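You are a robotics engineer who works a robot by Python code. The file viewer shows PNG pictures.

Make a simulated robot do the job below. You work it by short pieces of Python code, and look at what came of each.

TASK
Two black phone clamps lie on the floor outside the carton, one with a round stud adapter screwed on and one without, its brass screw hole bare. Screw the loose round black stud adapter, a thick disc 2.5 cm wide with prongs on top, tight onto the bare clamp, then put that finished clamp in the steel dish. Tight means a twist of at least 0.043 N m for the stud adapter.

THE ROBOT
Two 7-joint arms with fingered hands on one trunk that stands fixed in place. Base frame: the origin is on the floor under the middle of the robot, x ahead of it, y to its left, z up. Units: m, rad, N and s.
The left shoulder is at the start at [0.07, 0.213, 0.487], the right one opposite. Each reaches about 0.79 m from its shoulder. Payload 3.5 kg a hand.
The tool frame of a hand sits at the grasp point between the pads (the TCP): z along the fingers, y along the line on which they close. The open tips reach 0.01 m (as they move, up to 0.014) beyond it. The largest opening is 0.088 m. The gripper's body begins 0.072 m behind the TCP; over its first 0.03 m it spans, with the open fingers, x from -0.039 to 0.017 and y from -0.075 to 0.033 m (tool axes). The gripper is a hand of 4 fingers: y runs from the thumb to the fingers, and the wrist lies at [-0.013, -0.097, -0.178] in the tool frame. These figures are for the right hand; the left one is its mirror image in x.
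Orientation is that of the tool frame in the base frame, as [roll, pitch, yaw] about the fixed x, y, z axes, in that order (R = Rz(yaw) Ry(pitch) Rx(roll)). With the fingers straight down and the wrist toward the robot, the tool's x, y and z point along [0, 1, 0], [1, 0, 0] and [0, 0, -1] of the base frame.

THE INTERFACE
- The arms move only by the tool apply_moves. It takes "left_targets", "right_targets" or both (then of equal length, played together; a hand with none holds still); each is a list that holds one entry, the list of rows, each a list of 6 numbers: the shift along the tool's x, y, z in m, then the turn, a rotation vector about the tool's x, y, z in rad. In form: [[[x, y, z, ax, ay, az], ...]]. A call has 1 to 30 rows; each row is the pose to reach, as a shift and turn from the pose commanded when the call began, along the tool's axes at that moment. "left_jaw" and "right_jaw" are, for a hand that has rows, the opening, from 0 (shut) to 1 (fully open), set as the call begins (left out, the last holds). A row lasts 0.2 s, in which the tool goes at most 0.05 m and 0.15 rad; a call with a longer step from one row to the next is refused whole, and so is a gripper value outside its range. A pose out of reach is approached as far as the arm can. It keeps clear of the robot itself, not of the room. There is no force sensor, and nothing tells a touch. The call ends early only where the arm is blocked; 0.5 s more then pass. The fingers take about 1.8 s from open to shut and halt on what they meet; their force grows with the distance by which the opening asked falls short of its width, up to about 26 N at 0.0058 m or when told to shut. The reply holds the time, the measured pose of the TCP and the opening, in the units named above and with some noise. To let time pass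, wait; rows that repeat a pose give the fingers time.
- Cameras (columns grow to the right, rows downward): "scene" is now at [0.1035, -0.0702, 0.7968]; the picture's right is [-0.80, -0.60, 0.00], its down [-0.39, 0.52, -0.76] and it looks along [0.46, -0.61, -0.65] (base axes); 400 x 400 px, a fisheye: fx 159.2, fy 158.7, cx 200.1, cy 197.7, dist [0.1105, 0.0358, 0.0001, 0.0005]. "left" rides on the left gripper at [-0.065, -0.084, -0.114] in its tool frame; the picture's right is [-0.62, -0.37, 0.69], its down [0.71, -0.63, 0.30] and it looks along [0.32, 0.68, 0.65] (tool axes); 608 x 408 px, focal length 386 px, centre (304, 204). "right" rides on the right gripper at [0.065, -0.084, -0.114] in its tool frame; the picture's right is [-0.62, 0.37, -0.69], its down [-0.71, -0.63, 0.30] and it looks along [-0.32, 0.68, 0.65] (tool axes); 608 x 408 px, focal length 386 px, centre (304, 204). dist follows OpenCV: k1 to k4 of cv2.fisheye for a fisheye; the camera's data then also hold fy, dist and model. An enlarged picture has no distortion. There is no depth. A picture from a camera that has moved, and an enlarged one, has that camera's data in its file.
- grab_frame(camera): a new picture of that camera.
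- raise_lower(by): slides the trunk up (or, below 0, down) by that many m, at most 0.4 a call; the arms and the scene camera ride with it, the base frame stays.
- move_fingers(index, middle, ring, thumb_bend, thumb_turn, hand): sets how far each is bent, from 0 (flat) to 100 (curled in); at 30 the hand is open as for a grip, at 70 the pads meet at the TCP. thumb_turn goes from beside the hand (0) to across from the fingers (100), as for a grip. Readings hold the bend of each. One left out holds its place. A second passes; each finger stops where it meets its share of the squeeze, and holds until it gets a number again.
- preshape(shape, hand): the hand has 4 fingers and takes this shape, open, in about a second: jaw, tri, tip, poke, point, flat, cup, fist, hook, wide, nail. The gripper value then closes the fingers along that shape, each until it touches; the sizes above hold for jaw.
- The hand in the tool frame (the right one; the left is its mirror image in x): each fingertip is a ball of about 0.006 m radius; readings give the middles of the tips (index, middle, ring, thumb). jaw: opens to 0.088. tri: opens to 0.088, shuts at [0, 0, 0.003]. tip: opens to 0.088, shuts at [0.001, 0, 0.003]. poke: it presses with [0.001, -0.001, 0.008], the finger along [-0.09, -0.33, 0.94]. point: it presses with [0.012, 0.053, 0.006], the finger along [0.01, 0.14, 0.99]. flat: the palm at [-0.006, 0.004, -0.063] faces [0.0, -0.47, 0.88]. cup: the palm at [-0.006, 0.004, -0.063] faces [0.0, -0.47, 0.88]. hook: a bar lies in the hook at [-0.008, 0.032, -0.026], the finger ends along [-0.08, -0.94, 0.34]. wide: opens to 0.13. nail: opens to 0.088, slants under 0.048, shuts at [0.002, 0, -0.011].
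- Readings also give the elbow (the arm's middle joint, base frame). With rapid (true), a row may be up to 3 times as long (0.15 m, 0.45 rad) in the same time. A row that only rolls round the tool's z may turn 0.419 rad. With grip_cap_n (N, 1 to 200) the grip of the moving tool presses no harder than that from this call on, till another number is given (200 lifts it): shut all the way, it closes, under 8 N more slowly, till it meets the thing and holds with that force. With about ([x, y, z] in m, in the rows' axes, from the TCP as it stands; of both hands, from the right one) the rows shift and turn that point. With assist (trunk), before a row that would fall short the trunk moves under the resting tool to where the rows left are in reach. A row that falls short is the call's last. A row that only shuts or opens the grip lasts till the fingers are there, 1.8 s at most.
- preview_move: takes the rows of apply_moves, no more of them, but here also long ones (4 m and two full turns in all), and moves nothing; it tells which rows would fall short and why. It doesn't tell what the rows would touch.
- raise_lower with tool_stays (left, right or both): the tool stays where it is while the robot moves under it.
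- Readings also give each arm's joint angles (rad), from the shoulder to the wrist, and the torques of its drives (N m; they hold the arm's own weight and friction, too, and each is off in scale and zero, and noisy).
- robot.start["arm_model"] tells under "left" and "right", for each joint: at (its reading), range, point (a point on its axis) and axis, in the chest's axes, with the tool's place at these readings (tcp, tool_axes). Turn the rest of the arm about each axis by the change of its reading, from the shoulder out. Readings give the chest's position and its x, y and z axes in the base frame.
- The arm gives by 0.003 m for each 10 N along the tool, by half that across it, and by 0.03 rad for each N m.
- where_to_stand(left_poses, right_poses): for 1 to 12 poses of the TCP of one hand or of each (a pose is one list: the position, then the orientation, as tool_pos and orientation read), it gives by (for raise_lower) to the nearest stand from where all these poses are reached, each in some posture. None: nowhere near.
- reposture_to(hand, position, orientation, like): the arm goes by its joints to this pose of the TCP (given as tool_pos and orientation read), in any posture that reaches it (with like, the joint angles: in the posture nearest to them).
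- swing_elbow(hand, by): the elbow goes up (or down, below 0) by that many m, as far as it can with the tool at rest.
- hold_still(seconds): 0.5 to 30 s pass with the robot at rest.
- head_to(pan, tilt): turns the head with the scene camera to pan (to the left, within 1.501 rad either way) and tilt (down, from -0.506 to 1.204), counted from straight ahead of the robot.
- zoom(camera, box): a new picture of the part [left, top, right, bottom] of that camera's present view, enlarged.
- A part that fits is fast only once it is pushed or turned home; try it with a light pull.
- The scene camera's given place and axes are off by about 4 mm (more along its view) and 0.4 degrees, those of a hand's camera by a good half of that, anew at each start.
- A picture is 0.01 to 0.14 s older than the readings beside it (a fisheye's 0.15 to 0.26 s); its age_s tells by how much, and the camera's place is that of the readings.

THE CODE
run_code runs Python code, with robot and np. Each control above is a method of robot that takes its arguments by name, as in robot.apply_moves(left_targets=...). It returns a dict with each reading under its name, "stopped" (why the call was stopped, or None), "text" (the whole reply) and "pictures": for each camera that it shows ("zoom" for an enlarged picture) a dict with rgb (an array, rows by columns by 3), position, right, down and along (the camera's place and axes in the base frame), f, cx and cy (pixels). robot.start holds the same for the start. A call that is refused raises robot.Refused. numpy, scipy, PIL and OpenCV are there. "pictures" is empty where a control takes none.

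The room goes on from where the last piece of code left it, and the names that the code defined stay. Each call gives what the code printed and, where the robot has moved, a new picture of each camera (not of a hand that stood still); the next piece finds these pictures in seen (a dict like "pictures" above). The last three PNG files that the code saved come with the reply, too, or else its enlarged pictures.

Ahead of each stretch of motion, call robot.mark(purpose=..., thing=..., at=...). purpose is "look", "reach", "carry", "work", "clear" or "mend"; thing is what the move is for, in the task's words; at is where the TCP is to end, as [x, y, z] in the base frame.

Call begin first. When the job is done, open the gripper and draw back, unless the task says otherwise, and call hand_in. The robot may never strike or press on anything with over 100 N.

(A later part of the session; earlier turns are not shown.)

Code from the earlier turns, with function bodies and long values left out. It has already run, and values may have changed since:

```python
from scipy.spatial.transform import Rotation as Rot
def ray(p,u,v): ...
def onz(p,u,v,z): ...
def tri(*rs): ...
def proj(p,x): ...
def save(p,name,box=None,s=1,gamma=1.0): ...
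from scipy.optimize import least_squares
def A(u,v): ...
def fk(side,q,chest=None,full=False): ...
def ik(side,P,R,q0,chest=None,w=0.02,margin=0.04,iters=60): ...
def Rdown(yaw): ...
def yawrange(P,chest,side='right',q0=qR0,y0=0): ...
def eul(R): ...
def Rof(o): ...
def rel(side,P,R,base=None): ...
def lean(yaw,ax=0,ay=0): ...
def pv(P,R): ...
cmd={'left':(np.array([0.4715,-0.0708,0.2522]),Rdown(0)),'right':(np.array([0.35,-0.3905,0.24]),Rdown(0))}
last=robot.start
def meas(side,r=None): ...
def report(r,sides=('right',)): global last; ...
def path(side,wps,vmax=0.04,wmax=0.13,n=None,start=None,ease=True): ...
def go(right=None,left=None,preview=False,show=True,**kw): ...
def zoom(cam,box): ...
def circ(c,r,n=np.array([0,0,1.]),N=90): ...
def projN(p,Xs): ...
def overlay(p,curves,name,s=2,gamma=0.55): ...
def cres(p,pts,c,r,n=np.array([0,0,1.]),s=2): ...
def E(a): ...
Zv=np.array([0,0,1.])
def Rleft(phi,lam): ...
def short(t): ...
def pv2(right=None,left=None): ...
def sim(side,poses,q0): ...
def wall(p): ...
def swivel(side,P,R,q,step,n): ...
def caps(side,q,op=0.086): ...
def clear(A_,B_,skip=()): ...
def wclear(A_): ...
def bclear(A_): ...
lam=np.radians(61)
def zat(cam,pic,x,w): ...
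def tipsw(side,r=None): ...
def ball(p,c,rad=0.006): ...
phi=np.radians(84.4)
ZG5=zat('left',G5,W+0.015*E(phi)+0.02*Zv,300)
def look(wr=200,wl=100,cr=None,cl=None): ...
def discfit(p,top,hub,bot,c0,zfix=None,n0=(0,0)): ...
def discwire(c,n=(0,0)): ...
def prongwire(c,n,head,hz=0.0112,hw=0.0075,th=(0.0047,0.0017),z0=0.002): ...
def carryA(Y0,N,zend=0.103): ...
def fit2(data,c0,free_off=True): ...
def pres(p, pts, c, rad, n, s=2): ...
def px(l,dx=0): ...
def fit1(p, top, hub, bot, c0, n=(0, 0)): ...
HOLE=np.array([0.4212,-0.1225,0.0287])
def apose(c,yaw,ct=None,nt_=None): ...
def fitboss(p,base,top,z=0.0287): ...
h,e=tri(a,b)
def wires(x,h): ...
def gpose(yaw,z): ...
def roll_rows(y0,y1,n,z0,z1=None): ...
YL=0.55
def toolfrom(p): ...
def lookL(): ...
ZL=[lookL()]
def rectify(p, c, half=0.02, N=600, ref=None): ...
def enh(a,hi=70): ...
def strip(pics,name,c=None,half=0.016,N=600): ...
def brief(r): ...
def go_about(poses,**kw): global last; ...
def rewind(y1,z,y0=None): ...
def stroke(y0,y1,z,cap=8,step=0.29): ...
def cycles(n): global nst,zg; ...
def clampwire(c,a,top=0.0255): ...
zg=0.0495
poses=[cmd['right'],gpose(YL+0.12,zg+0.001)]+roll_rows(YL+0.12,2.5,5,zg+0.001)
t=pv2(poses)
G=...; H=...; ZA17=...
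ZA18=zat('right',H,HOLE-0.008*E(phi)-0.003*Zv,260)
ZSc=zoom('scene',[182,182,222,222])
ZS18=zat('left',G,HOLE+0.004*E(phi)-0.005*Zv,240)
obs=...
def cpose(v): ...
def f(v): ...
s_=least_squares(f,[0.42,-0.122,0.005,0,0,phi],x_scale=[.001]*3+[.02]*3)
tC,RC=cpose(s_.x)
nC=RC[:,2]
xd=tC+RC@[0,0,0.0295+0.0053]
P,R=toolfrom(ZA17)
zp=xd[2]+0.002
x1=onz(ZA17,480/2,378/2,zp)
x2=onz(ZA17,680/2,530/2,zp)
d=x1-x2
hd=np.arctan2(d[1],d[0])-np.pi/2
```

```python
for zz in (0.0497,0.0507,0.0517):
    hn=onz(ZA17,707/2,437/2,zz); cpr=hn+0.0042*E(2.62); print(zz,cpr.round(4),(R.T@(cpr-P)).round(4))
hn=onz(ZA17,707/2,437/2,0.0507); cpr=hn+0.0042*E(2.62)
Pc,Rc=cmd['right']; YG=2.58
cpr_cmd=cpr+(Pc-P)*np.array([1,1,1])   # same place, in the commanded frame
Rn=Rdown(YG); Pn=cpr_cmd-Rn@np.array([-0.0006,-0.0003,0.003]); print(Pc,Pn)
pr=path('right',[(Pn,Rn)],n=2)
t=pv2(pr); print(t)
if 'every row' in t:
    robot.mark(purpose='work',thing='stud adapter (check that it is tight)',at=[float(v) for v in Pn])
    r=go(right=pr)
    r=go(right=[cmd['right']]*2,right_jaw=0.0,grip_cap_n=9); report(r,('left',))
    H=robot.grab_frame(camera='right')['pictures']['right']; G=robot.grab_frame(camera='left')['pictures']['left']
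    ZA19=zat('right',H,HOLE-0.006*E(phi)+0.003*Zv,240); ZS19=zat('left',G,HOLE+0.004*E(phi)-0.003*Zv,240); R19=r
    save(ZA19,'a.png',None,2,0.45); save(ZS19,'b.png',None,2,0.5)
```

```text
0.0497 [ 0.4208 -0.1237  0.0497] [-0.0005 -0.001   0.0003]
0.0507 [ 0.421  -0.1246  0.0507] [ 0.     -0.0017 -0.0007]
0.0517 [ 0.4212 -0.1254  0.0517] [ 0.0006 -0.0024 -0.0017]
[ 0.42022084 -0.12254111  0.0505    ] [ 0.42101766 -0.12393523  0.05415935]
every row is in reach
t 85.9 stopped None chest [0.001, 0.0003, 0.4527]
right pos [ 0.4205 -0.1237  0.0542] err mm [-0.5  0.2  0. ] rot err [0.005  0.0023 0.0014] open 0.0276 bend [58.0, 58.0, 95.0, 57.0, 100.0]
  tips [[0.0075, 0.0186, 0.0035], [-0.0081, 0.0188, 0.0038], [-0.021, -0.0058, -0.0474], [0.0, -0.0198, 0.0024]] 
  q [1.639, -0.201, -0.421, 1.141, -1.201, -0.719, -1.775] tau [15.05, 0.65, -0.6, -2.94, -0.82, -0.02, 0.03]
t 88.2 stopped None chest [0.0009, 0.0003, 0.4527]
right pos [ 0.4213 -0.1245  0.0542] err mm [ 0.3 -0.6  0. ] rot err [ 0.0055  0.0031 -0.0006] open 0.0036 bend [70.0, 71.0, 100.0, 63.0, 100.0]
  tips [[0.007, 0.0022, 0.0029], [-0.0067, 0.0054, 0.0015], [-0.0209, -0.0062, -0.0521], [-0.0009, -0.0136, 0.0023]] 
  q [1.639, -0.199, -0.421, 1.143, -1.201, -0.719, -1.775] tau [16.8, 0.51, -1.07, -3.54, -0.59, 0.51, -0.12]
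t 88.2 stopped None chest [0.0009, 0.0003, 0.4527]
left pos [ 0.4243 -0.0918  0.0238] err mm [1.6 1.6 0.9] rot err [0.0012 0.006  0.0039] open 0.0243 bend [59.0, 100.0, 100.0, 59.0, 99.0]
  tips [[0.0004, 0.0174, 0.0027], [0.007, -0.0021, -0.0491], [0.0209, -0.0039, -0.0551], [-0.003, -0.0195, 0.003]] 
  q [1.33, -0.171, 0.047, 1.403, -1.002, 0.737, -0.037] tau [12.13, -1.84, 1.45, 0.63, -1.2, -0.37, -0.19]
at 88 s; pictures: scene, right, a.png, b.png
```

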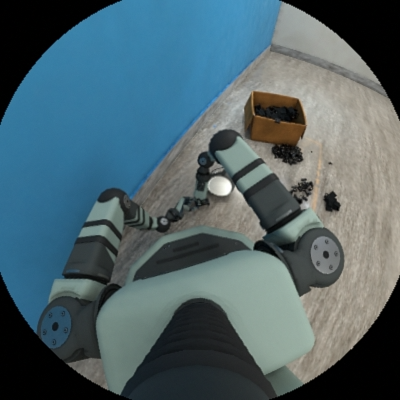

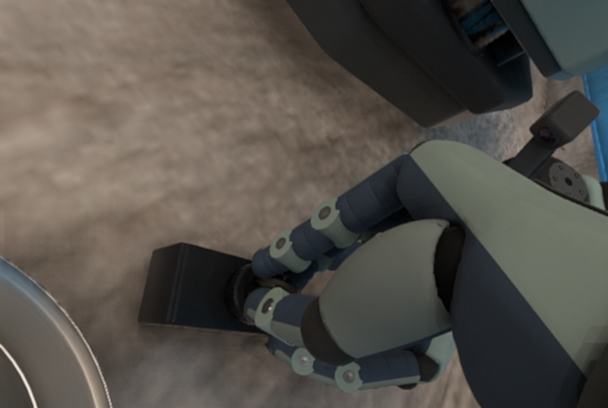

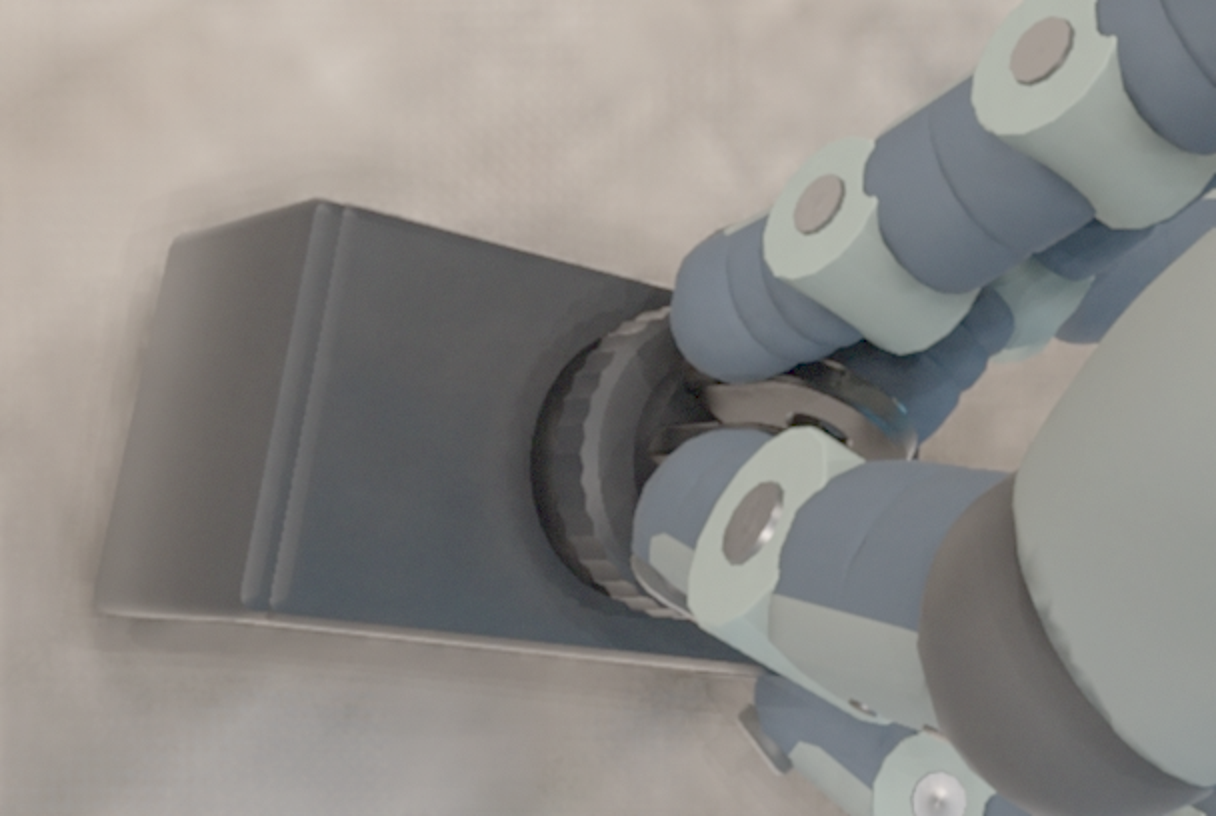

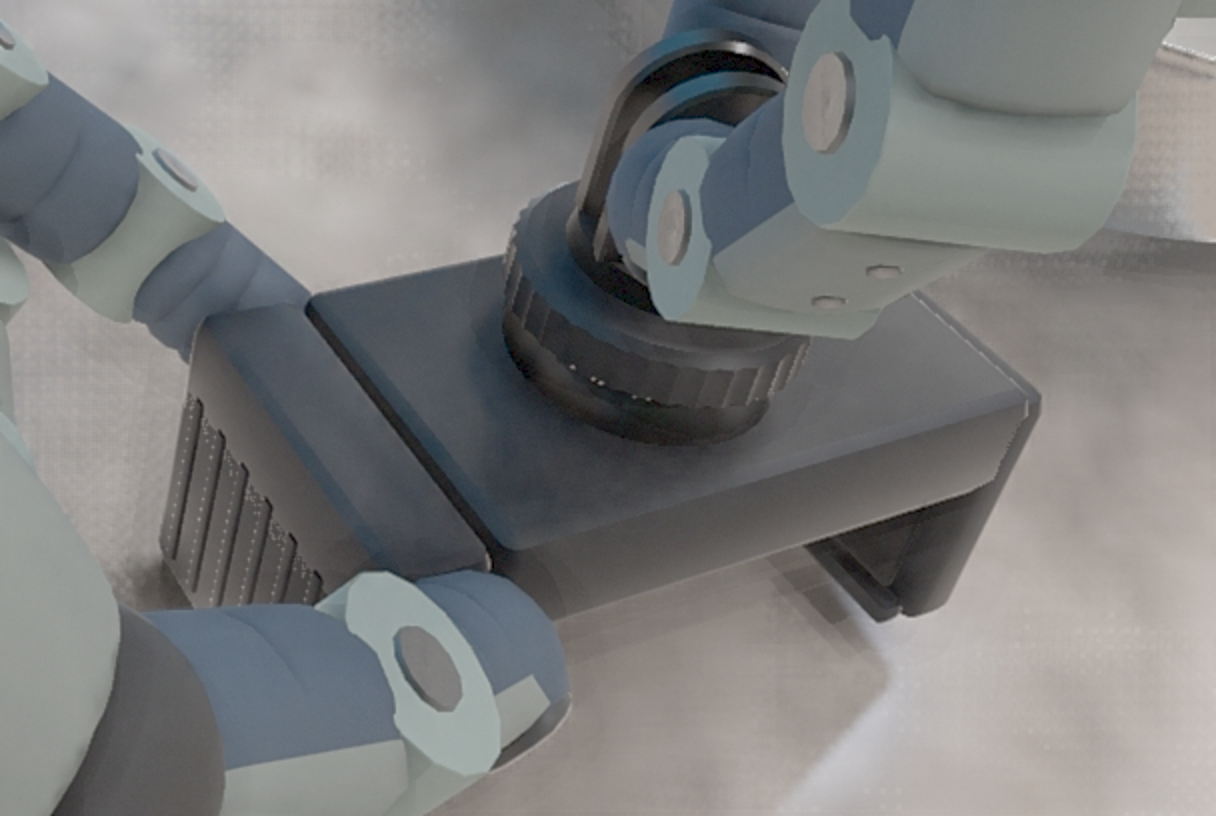

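```python
cg=np.array([-0.0005,-0.0045,0.0]); Pc,Rc=cmd['right']; cc=Pc+Rc@cg
poses=[(cc-Rdown(YG-d)@cg,Rdown(YG-d)) for d in (0.1,0.2,0.3)]
r=go_about(poses); report(r,('right','left')); R20=r
H=robot.grab_frame(camera='right')['pictures']['right']; G=robot.grab_frame(camera='left')['pictures']['left']
ZA20=zat('right',H,HOLE-0.006*E(phi)+0.003*Zv,240); ZS20=zat('left',G,HOLE+0.004*E(phi)-0.003*Zv,240)
save(ZA20,'a.png',None,2,0.45); save(ZS20,'b.png',None,2,0.5)
strip([ZS19,ZS20],'c.png',c=h+0.012*Zv+[0.002,-0.002,0],half=0.02)
```

```text
t 89.3 None err [-4.2  0.7  0.5] yawerr 0.0024 open 0.0003 tips [[0.0074, 0.0007], [-0.0083, 0.0046], [0.0016, -0.0087]] tau7 -0.34 chest 0.4527 Lopen 0.0304
t 89.3 stopped None chest [0.0009, 0.0003, 0.4527]
right pos [ 0.4176 -0.1221  0.0547] err mm [-4.2  0.7  0.5] rot err [-0.0012  0.0069  0.0024] open 0.0003 bend [70.0, 70.0, 100.0, 66.0, 100.0]
  tips [[0.0074, 0.0007, 0.0029], [-0.0083, 0.0046, 0.0034], [-0.0206, -0.0036, -0.0545], [0.0016, -0.0087, 0.0027]] 
  q [1.691, -0.171, -0.4, 1.302, -1.143, -0.545, -1.677] tau [18.84, 1.05, -1.33, -5.49, 0.24, 1.96, -0.34]
left pos [ 0.4281 -0.0914  0.0234] err mm [5.4 2.  0.5] rot err [0.0043 0.0082 0.0156] open 0.0304 bend [57.0, 100.0, 100.0, 60.0, 100.0]
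  tips [[-0.0152, 0.0183, 0.0026], [0.007, -0.0021, -0.0491], [0.0209, -0.0039, -0.0551], [-0.0008, -0.0158, 0.0016]] 
  q [1.333, -0.168, 0.051, 1.401, -0.99, 0.74, -0.024] tau [10.01, -4.8, 2.38, 2.76, -1.8, -1.63, -0.45]
at 89 s; pictures: scene, right, left, a.png, b.png, c.png
```

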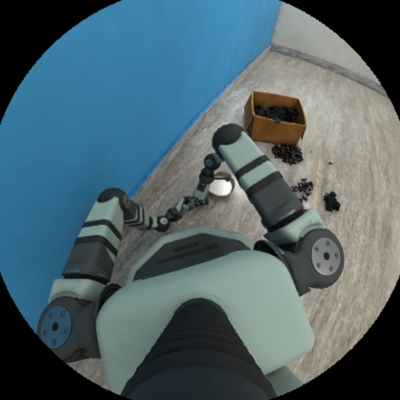

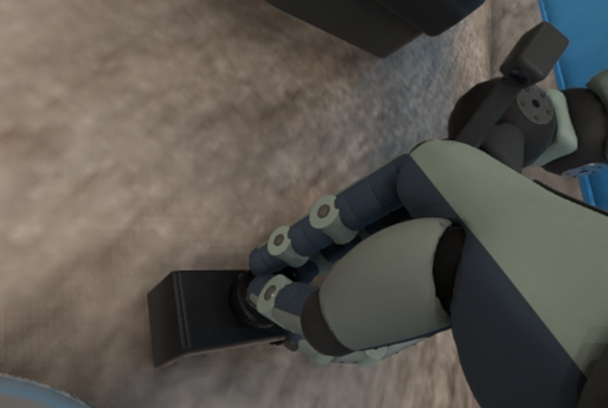

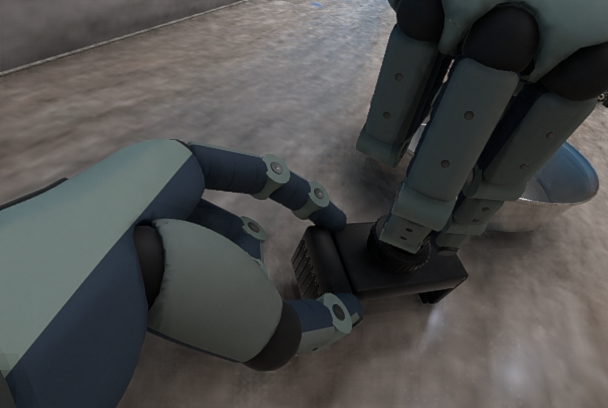

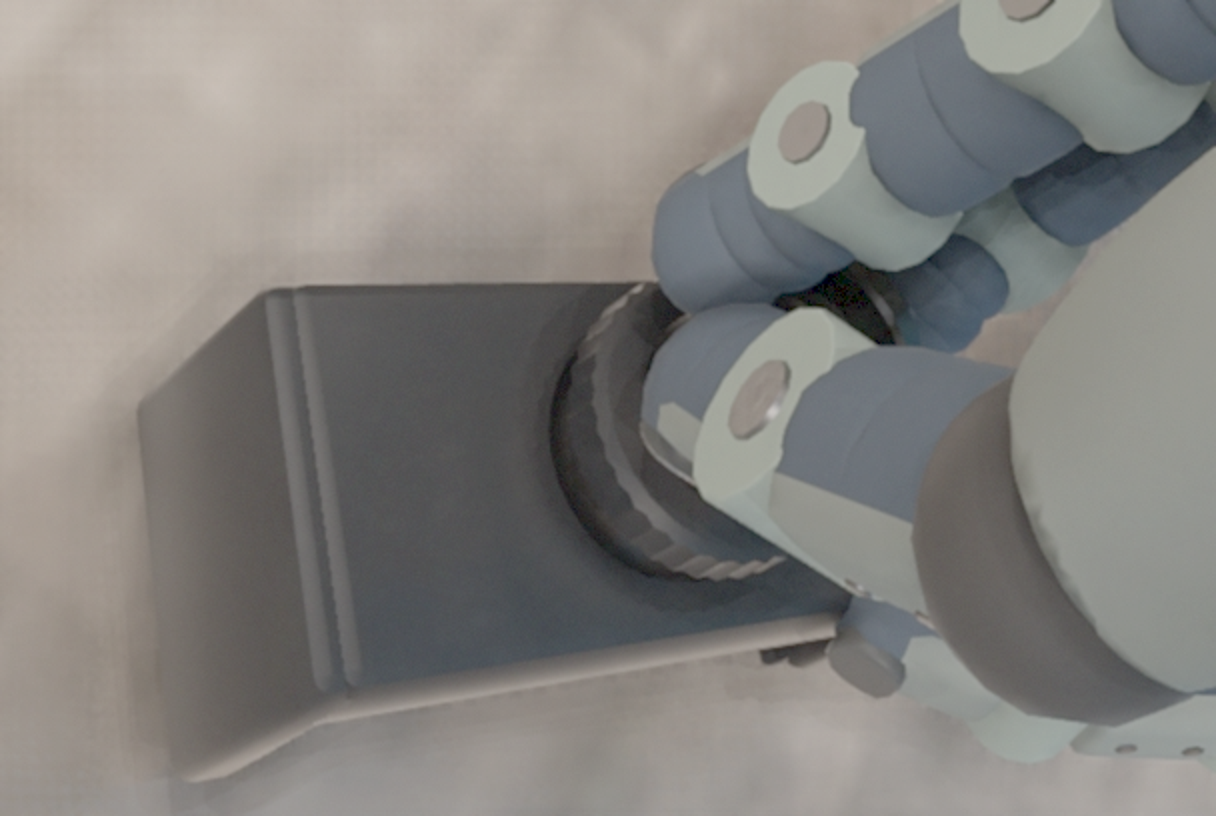

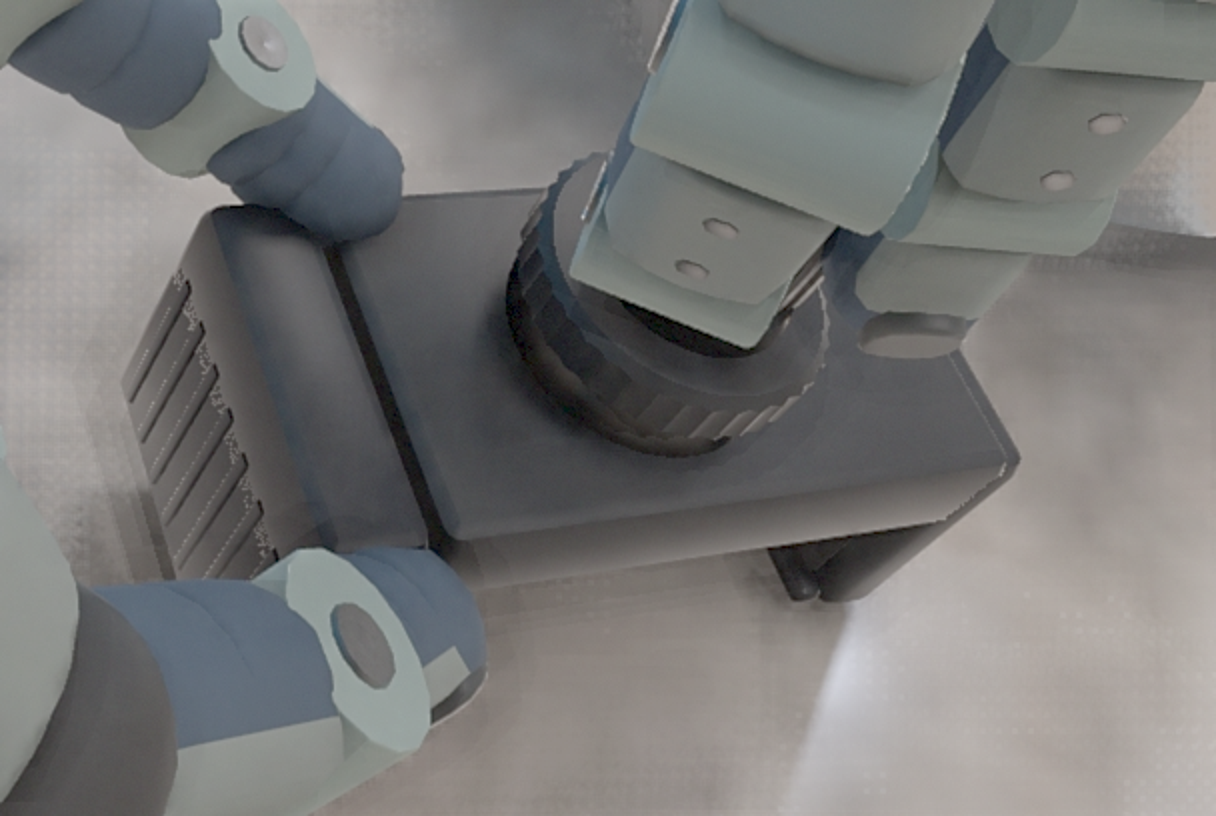

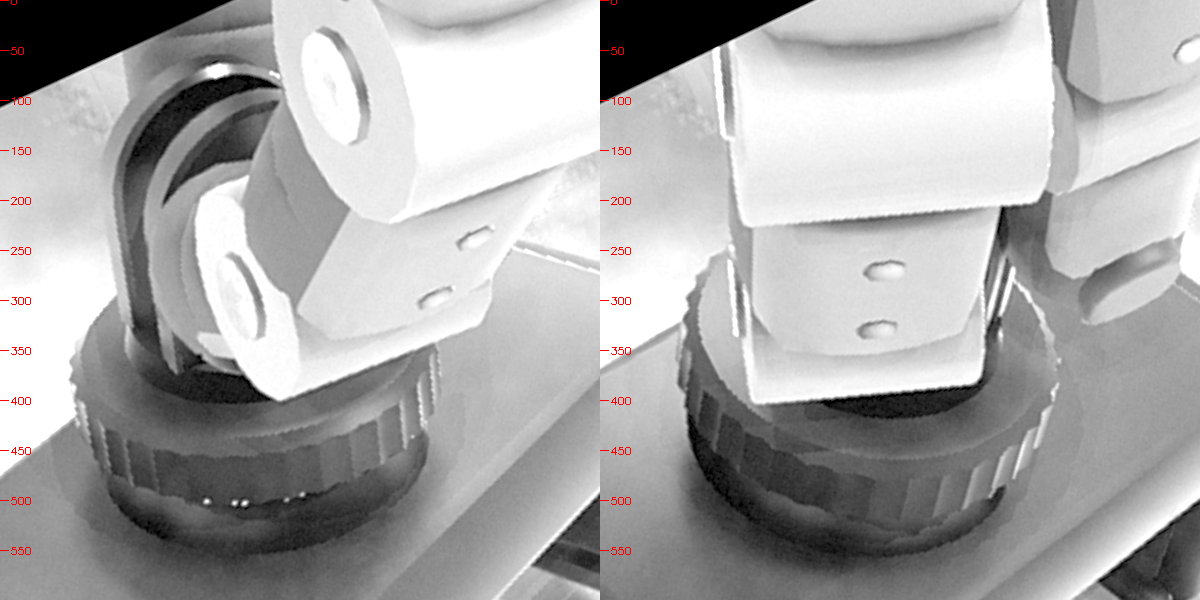

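```python
robot.mark(purpose='mend',thing='phone clamp tipped in the left pinch',at=[float(v) for v in cmd['right'][0]])
r=go(left=[cmd['left']],left_jaw=0.52); report(r,('right',))
G=robot.grab_frame(camera='left')['pictures']['left']; H=robot.grab_frame(camera='right')['pictures']['right']
ZA21=zat('right',H,HOLE-0.006*E(phi)+0.003*Zv,240); ZS21=zat('left',G,HOLE+0.004*E(phi)-0.003*Zv,240)
overlay(ZA21,clampwire(h,phi),'a.png',gamma=0.45); overlay(ZS21,clampwire(h,phi),'b.png',gamma=0.5)
```

```text
t 90.8 stopped None chest [0.0009, 0.0002, 0.4527]
left pos [ 0.424  -0.093   0.0239] err mm [1.3 0.4 1. ] rot err [0.0039 0.0028 0.0002] open 0.0489 bend [46.0, 93.0, 96.0, 49.0, 100.0]
  tips [[0.0002, 0.0319, 0.0029], [0.0074, -0.0028, -0.0401], [0.0216, -0.0062, -0.0471], [0.0002, -0.0298, 0.0023]] 
  q [1.33, -0.173, 0.045, 1.401, -1.004, 0.737, -0.038] tau [12.91, -1.16, 1.56, -0.24, -1.16, 0.19, -0.12]
t 90.8 stopped None chest [0.0009, 0.0002, 0.4527]
right pos [ 0.4204 -0.1224  0.054 ] err mm [-1.4  0.4 -0.2] rot err [ 0.0001 -0.0026  0.0004] open 0.0009 bend [71.0, 71.0, 100.0, 66.0, 100.0]
  tips [[0.0071, -0.0002, 0.0013], [-0.007, 0.0033, 0.0026], [-0.0206, -0.0036, -0.0545], [0.0004, -0.0112, 0.0015]] 
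  q [1.689, -0.166, -0.396, 1.288, -1.14, -0.545, -1.674] tau [15.82, -0.07, -0.86, -2.51, -0.98, 0.09, -0.01]
at 91 s; pictures: scene, right, left, a.png, b.png
```

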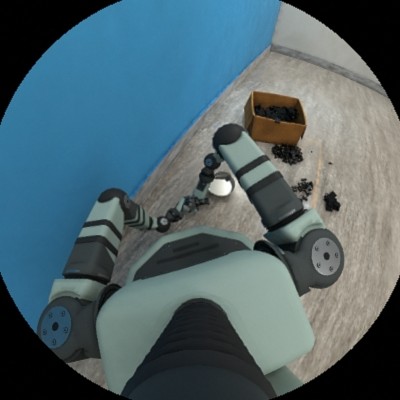

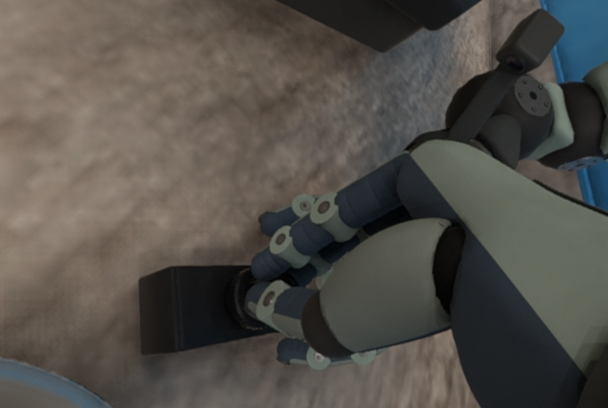

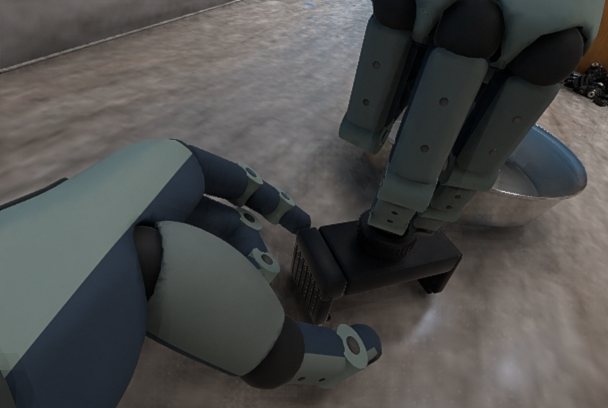

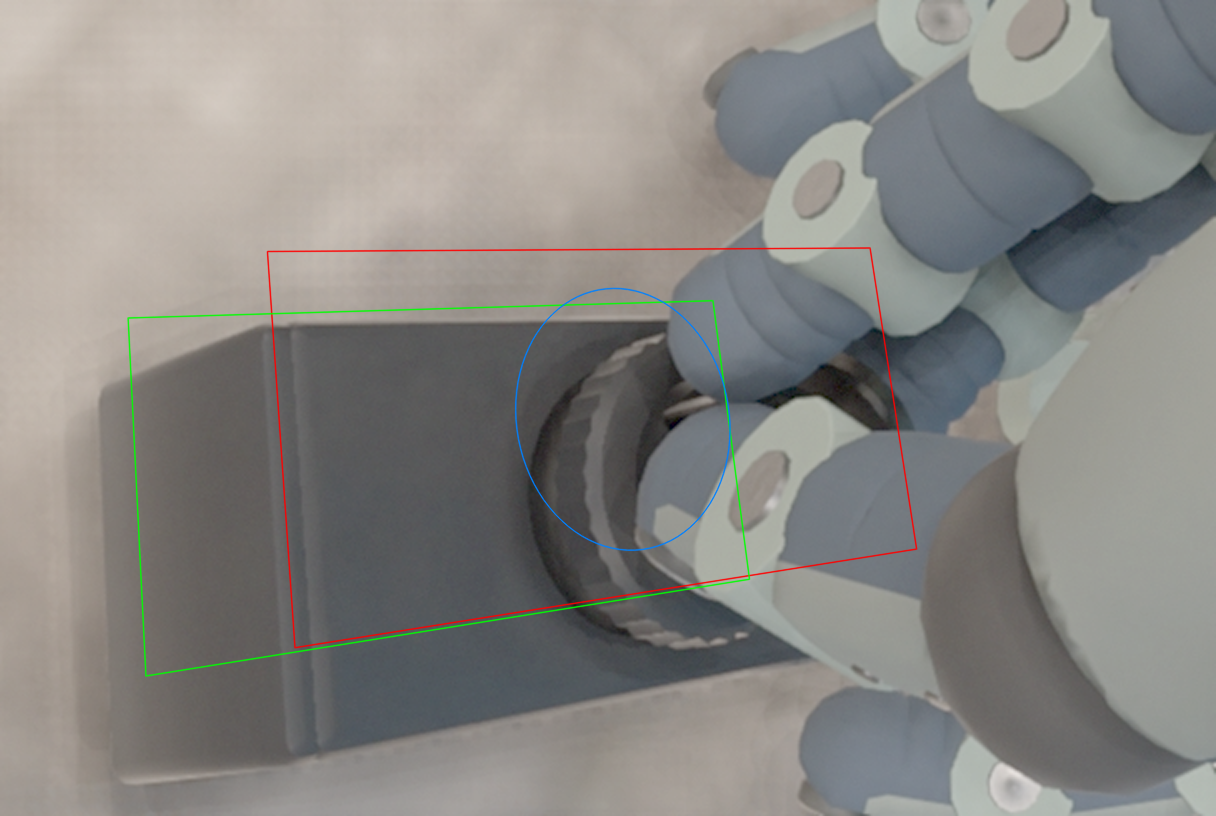

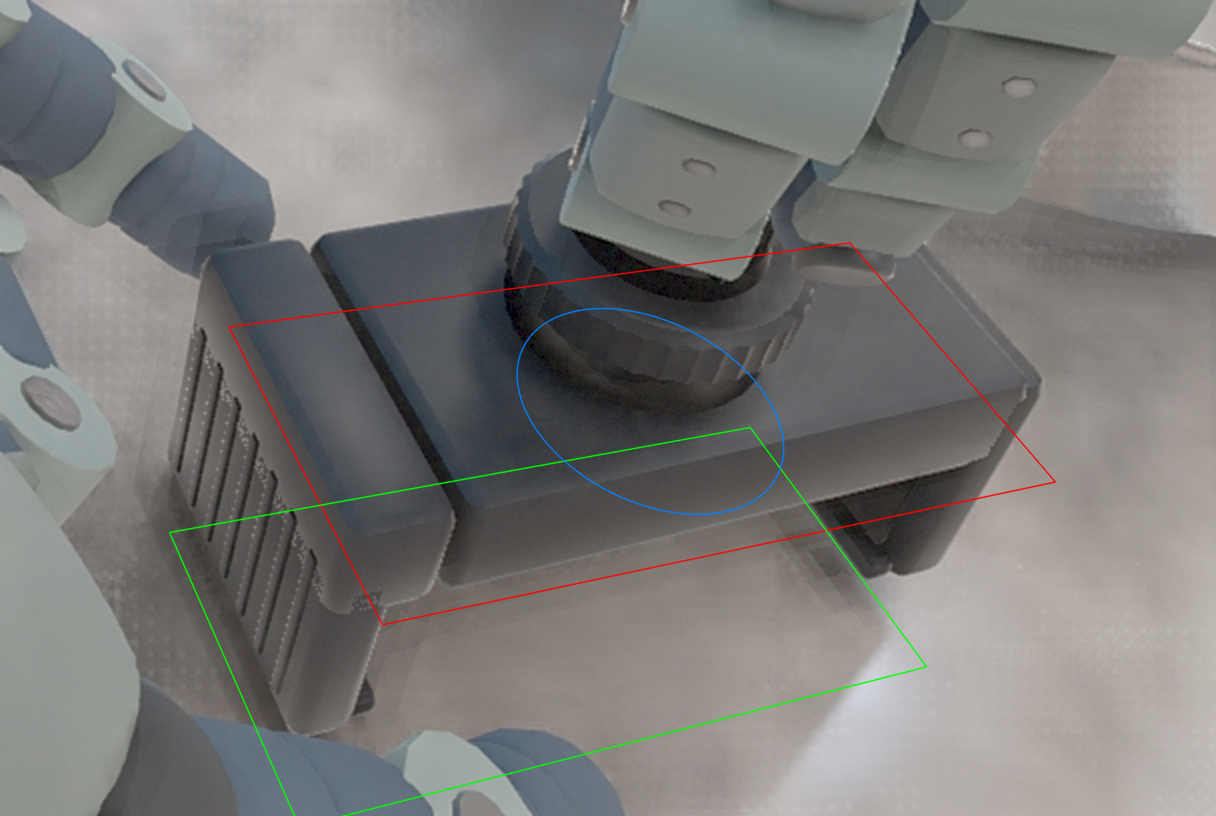

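```python
MP={'jtf':(0.0318,-0.0143,0.0258),'gf':(0.0245,-0.0147,0.0258),'gn':(0.0245,0.0147,0.0252),'jbf':(0.032,-0.0145,0.0005),'jbn':(0.032,0.0145,0.0005),'ftn':(-0.0318,0.0143,0.0258),'ftf':(-0.0318,-0.0143,0.0258),'fbn':(-0.032,0.0145,0.0005),'fbf':(-0.032,-0.0145,0.0005)}
def fitclamp(obs,flat=False):
    def f(v):
        if flat: v=[v[0],v[1],0,0,0,v[2]]
        t,R_=cpose(v); return np.concatenate([(proj(p_,t+R_@np.array(MP[m]))*2-uv)/p_['f']*80 for p_,uv,m in obs])
    s=least_squares(f,[0.42,-0.122,phi] if flat else [0.42,-0.122,0.003,0,0,phi],x_scale=[.001,.001,.02] if flat else [.001]*3+[.02]*3); print(s.x.round(4),np.abs(s.fun).max().round(1)); return s.x
oL=[(ZS21,(213,255),'jtf'),(ZS21,(310,247),'gf'),(ZS21,(452,515),'gn'),(ZS21,(170,462),'jbf'),(ZS21,(300,735),'jbn'),(ZS21,(1038,385),'ftn'),(ZS21,(925,245),'ftf'),(ZS21,(935,565),'fbn')]
oR=[(ZA21,(265,327),'ftn'),(ZA21,(290,750),'ftf'),(ZA21,(103,392),'fbn'),(ZA21,(120,780),'fbf')]
v=fitclamp(oL+oR); fitclamp(oL); fitclamp(oR); fitclamp(oL,True); fitclamp(oR,True)
# reference: clamp flat on the floor, same left camera
fitclamp([(ZG5,(408,283),'jtf'),(ZG5,(490,270),'gf'),(ZG5,(615,503),'gn'),(ZG5,(358,445),'jbf'),(ZG5,(1070,405),'ftn'),(ZG5,(905,212),'ftf'),(ZG5,(968,550),'fbn')])
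```

```text
[ 4.2820e-01 -1.2800e-01  3.0000e-04 -6.7800e-02 -4.7000e-03  1.4292e+00] 5.9
[ 0.4245 -0.1249  0.0036 -0.0531  0.0356  1.401 ] 4.6
[ 0.4283 -0.1315  0.0108 -0.0311 -0.0117  1.4597] 0.1
[ 0.4271 -0.1266  1.4254] 5.9
[ 0.4279 -0.1257  1.4628] 1.7
[ 4.1900e-01 -1.1800e-01  3.3000e-03  2.2600e-02 -3.0000e-04  1.4846e+00] 1.1
at 91 s; pictures: none, as the robot has not moved
```

```python
oL=[o_ for o_ in oL if o_[2]!='ftf']
v=fitclamp(oL+oR); fitclamp(oL); fitclamp(oL,True)
t_,R_=cpose(v); print([round(float((t_+R_@np.array(MP[k]))[2]-0.0005),4) for k in ('jbf','jbn','fbn','fbf')])
```

```text
[ 4.2830e-01 -1.2760e-01  8.0000e-04 -6.7300e-02  9.9000e-03  1.4514e+00] 1.7
[ 0.4253 -0.1235  0.0053 -0.0518  0.0124  1.4674] 0.9
[ 0.4284 -0.1262  1.481 ] 3.1
[-0.0014, -0.0014, 0.003, 0.0029]
at 91 s; pictures: none, as the robot has not moved
```

```python
Pc,Rc=cmd['right']
r=go(right=[(Pc-0.002*Zv,Rc)],show=False)
Pn=np.array([0.4265,-0.1265,0.0505]); Rn=Rdown(2.5)
pr=[cmd['right']]+path('right',[(Pn,Rn)],n=3); t=pv2(pr); print(t)
if 'every row' in t:
    r=go(right=pr,right_jaw=0.32)
    G=robot.grab_frame(camera='left')['pictures']['left']; H=robot.grab_frame(camera='right')['pictures']['right']
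    ZA22=zat('right',H,HOLE+[0.006,-0.01,0.003],240); ZS22=zat('left',G,HOLE+[0.006,0,-0.005],260)
    save(ZA22,'a.png',None,2,0.45); save(ZS22,'b.png',None,2,0.5)
```

```text
every row is in reach
t 93.8 stopped None chest [0.001, 0.0003, 0.4527]
right pos [ 0.4256 -0.1277  0.0519] err mm [-0.9 -1.2  1.4] rot err [0.0018 0.0007 0.0024] open 0.027 bend [57.0, 57.0, 95.0, 58.0, 100.0]
  tips [[0.0079, 0.0197, 0.0044], [-0.0072, 0.0205, 0.003], [-0.0206, -0.0058, -0.0468], [-0.0003, -0.0211, 0.0033]] 
  q [1.63, -0.168, -0.403, 1.133, -1.185, -0.7, -1.735] tau [16.21, 0.91, -0.58, -2.98, -1.0, -0.04, 0.03]
at 94 s; pictures: scene, right, a.png, b.png
```

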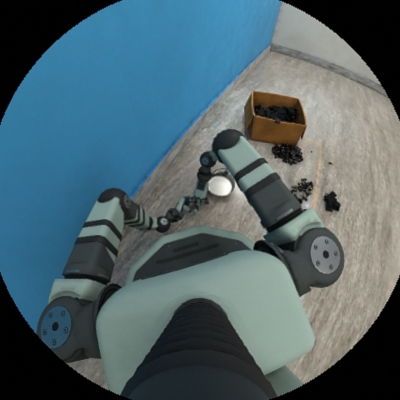

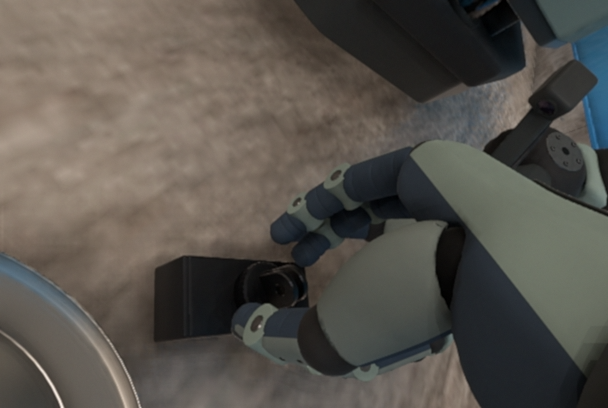

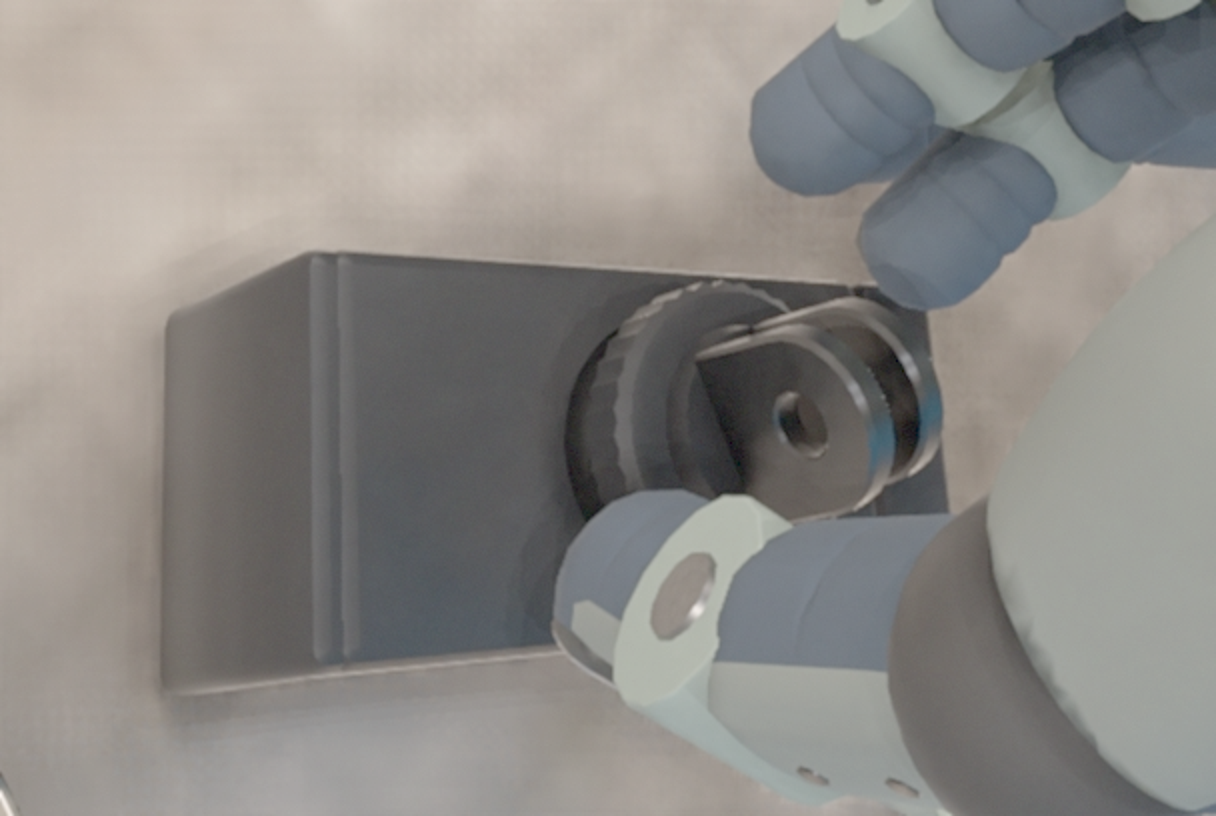

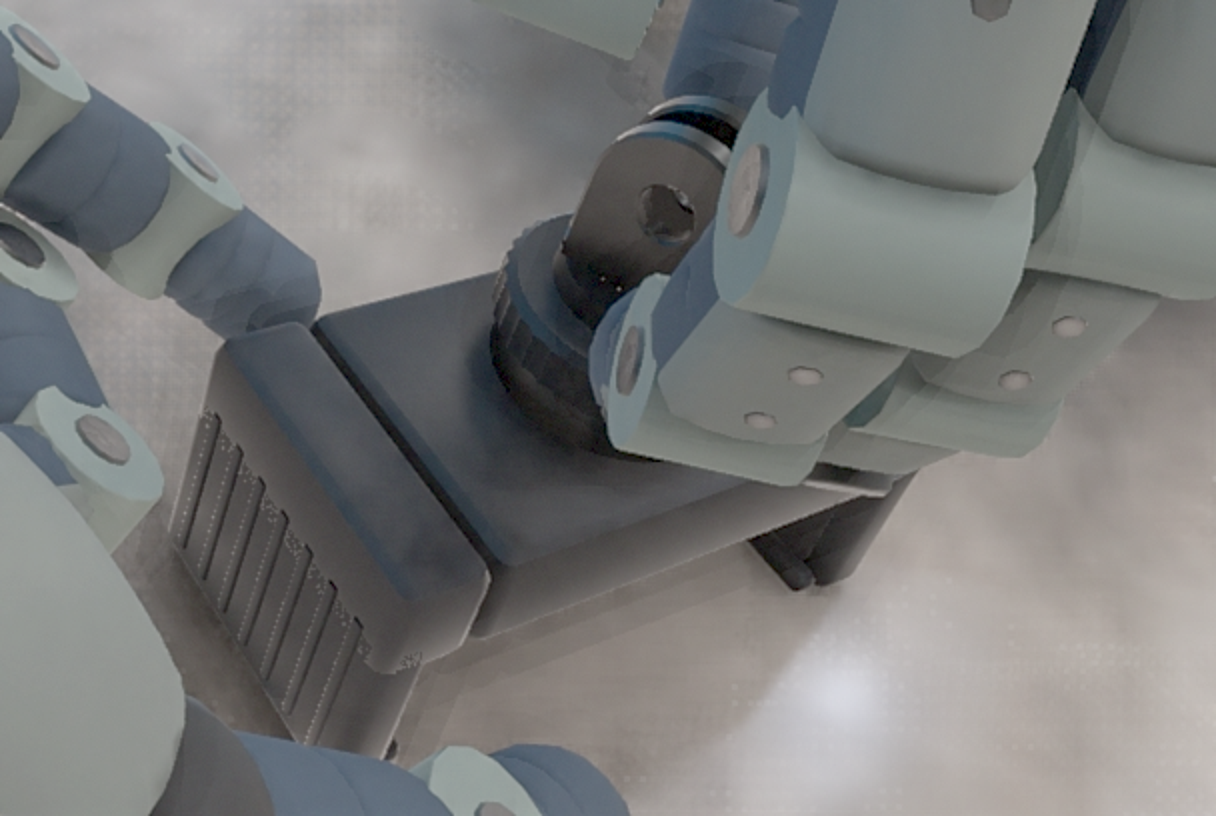

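```python
oL=[(ZS22,(226,342),'jtf'),(ZS22,(314,325),'gf'),(ZS22,(492,572),'gn'),(ZS22,(170,537),'jbf'),(ZS22,(845,577),'fbn')]
oR=[(ZA22,(314,254),'ftn'),(ZA22,(315,660),'ftf'),(ZA22,(168,318),'fbn'),(ZA22,(163,692),'fbf')]
vL=fitclamp(oL,True); vR=fitclamp(oR,True); v2=fitclamp(oL+oR)
ZA23=zat('right',H,[vR[0],vR[1],0.04],130)
hh=np.array([vR[0],vR[1],0.0295]); x=hh+0.0053*Zv
overlay(ZA23,wires(x,hh)[:4]+prongwire(x,(0,0),2.1,hz=0.0116,th=(0.0042,)),'a.png',gamma=0.45)
strip([ZL[-2],ZL[-1],ZS19,ZS22],'c.png',c=h+0.008*Zv+[0.003,-0.002,0],half=0.02)
```

```text
[ 0.4294 -0.1225  1.6119] 1.2
[ 0.4294 -0.1239  1.6152] 1.1
[ 4.295e-01 -1.230e-01 -6.000e-04  6.900e-03  6.800e-03  1.608e+00] 1.5
at 94 s; pictures: a.png, c.png
```

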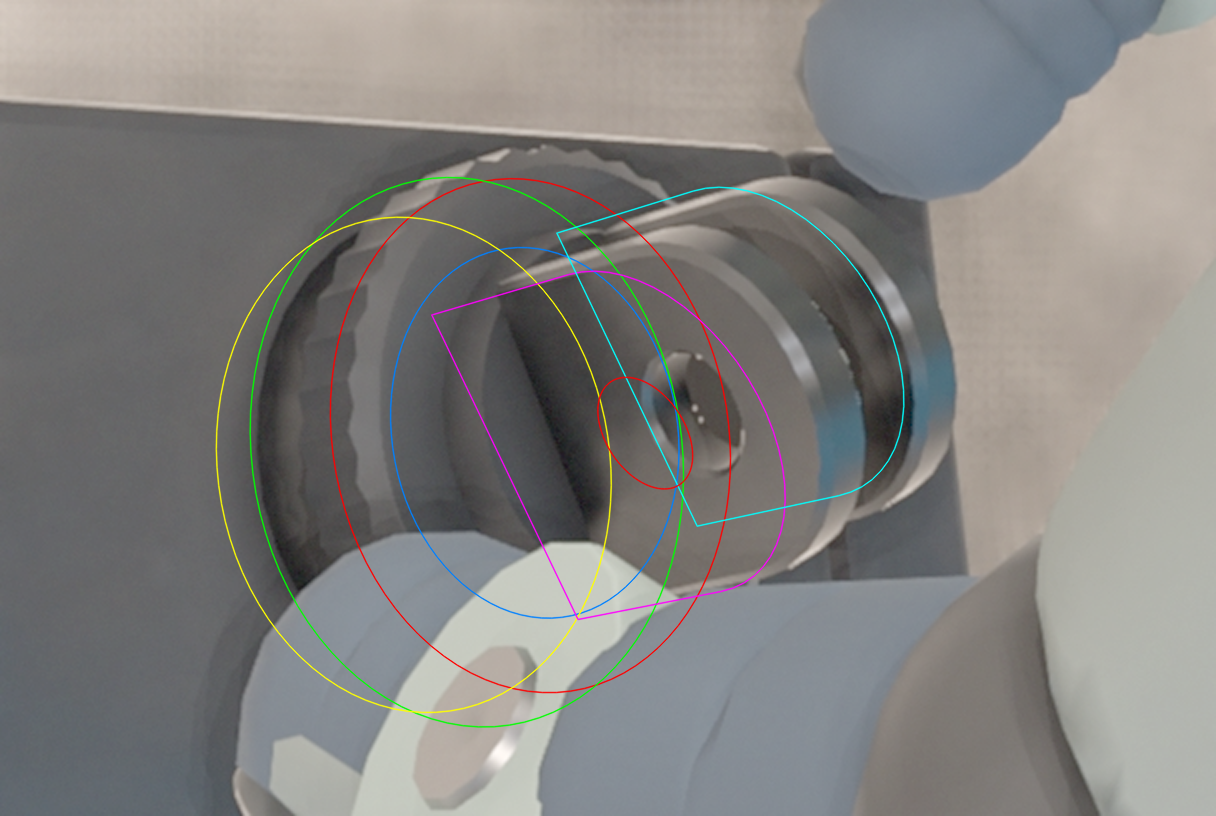

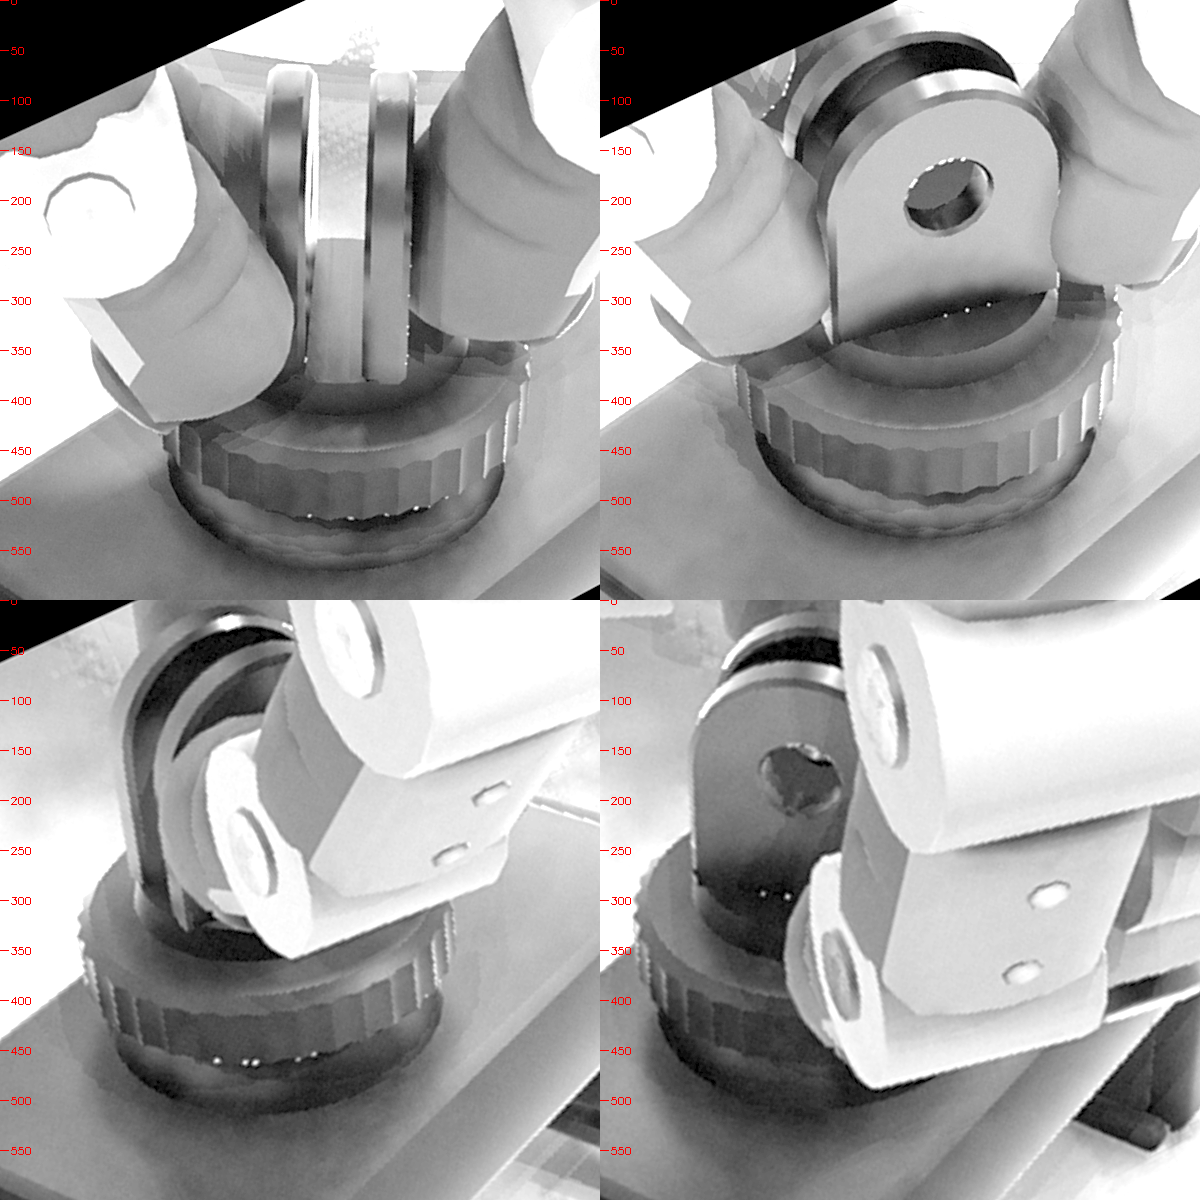

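```python
HOLE=np.array([0.429,-0.122,0.0288])
a,sa=fitboss(ZA23,[(258,400),(270,330),(300,275),(345,235),(262,480),(282,550),(303,585)],[]); b,sb=fitboss(ZS22,[(489,345),(503,392),(545,432),(600,455)],[])
h2,e=tri(a,b); print(h2.round(4),e,sa.x.round(4),sb.x.round(4))
P,R=toolfrom(ZA23); print(P.round(4),cmd['right'][0],'boss in tool',(R.T@(np.array([*sa.x[:2],0.0288])-P)).round(4))
phi2=np.radians(89); RL2=Rleft(phi2,lam)
PL2=np.array([h2[0],h2[1],0])+0.0305*E(1.61)+0.0222*Zv
print(cmd['left'][0],PL2)
pl=path('left',[(PL2,RL2)],n=2); print(pv2(None,pl))
chest=np.array(last['chest position'])
o=sim('left',pl,last['left_joint angles']); CLh=caps('left',o[-1][0],0.03); print(wclear(CLh),bclear(CLh))
AXn=np.array([h2[0],h2[1],0])
o=sim('right',[(AXn+0.049*Zv,Rdown(y)) for y in np.arange(2.4,0.35,-0.1)],last['right_joint angles'])
print([(round(float(y),1),clear({'cam':caps('right',x_[0],0.01)['cam'],'br':caps('right',x_[0],0.01)['br']},CLh)) for y,x_ in list(zip(np.arange(2.4,0.35,-0.1),o))[-4:]])
```

```text
[ 0.4289 -0.1222  0.0303] [0.00031488236145059965, 0.00031488236145065304] [ 0.4283 -0.1211  0.9993] [ 0.4305 -0.1238  0.9994]
[ 0.4254 -0.1267  0.05  ] [ 0.4265 -0.1265  0.0505] boss in tool [-0.0062  0.0009  0.0212]
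[ 0.42268338 -0.09343276  0.02293924] [ 0.42769851 -0.09174392  0.0222    ]
every row is in reach
(np.float64(0.075), 'up') (np.float64(0.042), 'w')
[(0.7, (0.066, ('cam', 'cam'))), (0.6, (0.054, ('cam', 'cam'))), (0.5, (0.043, ('cam', 'cam'))), (0.4, (0.032, ('cam', 'cam')))]
at 94 s; pictures: scene
```

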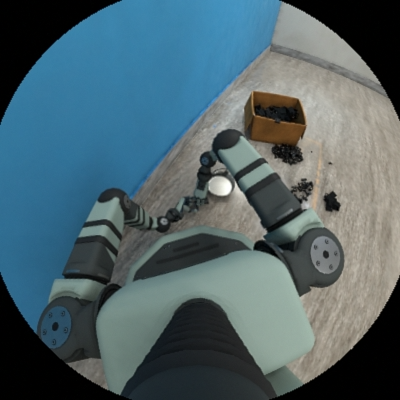

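```python
AX=np.array([0.4289,-0.1219,0]); cg=np.array([-0.0007,-0.0002,0.0]); zg=0.0490; YH2=2.06
robot.mark(purpose='mend',thing='phone clamp (steady it again)',at=[float(v) for v in PL2])
r=go(right=path('right',[gpose(YH2,zg)],n=4),left=path('left',[(PL2,RL2)],n=3))
r=go(left=[cmd['left']]*2,left_jaw=0.0,grip_cap_n=9)
G=robot.grab_frame(camera='left')['pictures']['left']; H=robot.grab_frame(camera='right')['pictures']['right']
ZA24=zat('right',H,HOLE+[0,0,0.01],150); ZS24=zat('left',G,HOLE+[0,0.01,-0.005],280)
hh=np.array([0.4289,-0.1222,0.0292]); x=hh+0.0053*Zv
overlay(ZA24,wires(x,hh)[:4]+prongwire(x,(0,0),2.06,hz=0.0116,th=(0.0042,)),'a.png',gamma=0.45); overlay(ZS24,clampwire(hh,1.61),'b.png',gamma=0.5)
```

```text
t 95.1 stopped None chest [0.0009, 0.0002, 0.4527]
right pos [ 0.4282 -0.1225  0.0511] err mm [ 0.  -0.4  2.1] rot err [ 0.0004  0.0047 -0.0016] open 0.027 bend [57.0, 57.0, 95.0, 58.0, 100.0]
  tips [[0.0079, 0.0197, 0.0044], [-0.0072, 0.0205, 0.003], [-0.0206, -0.0058, -0.0468], [-0.0003, -0.0211, 0.0033]] 
  q [1.7, -0.122, -0.36, 1.344, -1.087, -0.436, -1.578] tau [14.76, 0.62, -0.5, -2.78, -1.08, 0.02, 0.01]
left pos [ 0.4272 -0.0911  0.0226] err mm [-0.5  0.6  0.4] rot err [ 0.0007  0.0003 -0.0029] open 0.047 bend [49.0, 93.0, 95.0, 49.0, 100.0]
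  tips [[0.0001, 0.0292, 0.0028], [0.0074, -0.0028, -0.0401], [0.0216, -0.0062, -0.0471], [0.0002, -0.0298, 0.0023]] 
  q [1.323, -0.164, 0.082, 1.426, -0.976, 0.812, -0.038] tau [12.29, -1.61, 1.24, 0.22, -1.2, 0.28, -0.17]
t 96.6 stopped None chest [0.0009, 0.0002, 0.4527]
left pos [ 0.4268 -0.0909  0.0223] err mm [-0.9  0.8  0.1] rot err [ 0.0007  0.0022 -0.0034] open 0.0301 bend [59.0, 95.0, 97.0, 56.0, 100.0]
  tips [[-0.0006, 0.0184, 0.0032], [0.007, -0.0035, -0.0427], [0.0213, -0.0058, -0.0486], [0.0007, -0.0222, 0.0021]] 
  q [1.321, -0.164, 0.08, 1.426, -0.977, 0.812, -0.04] tau [12.45, -1.33, 1.61, -0.15, -1.17, 0.2, -0.1]
at 97 s; pictures: scene, right, left, a.png, b.png
```

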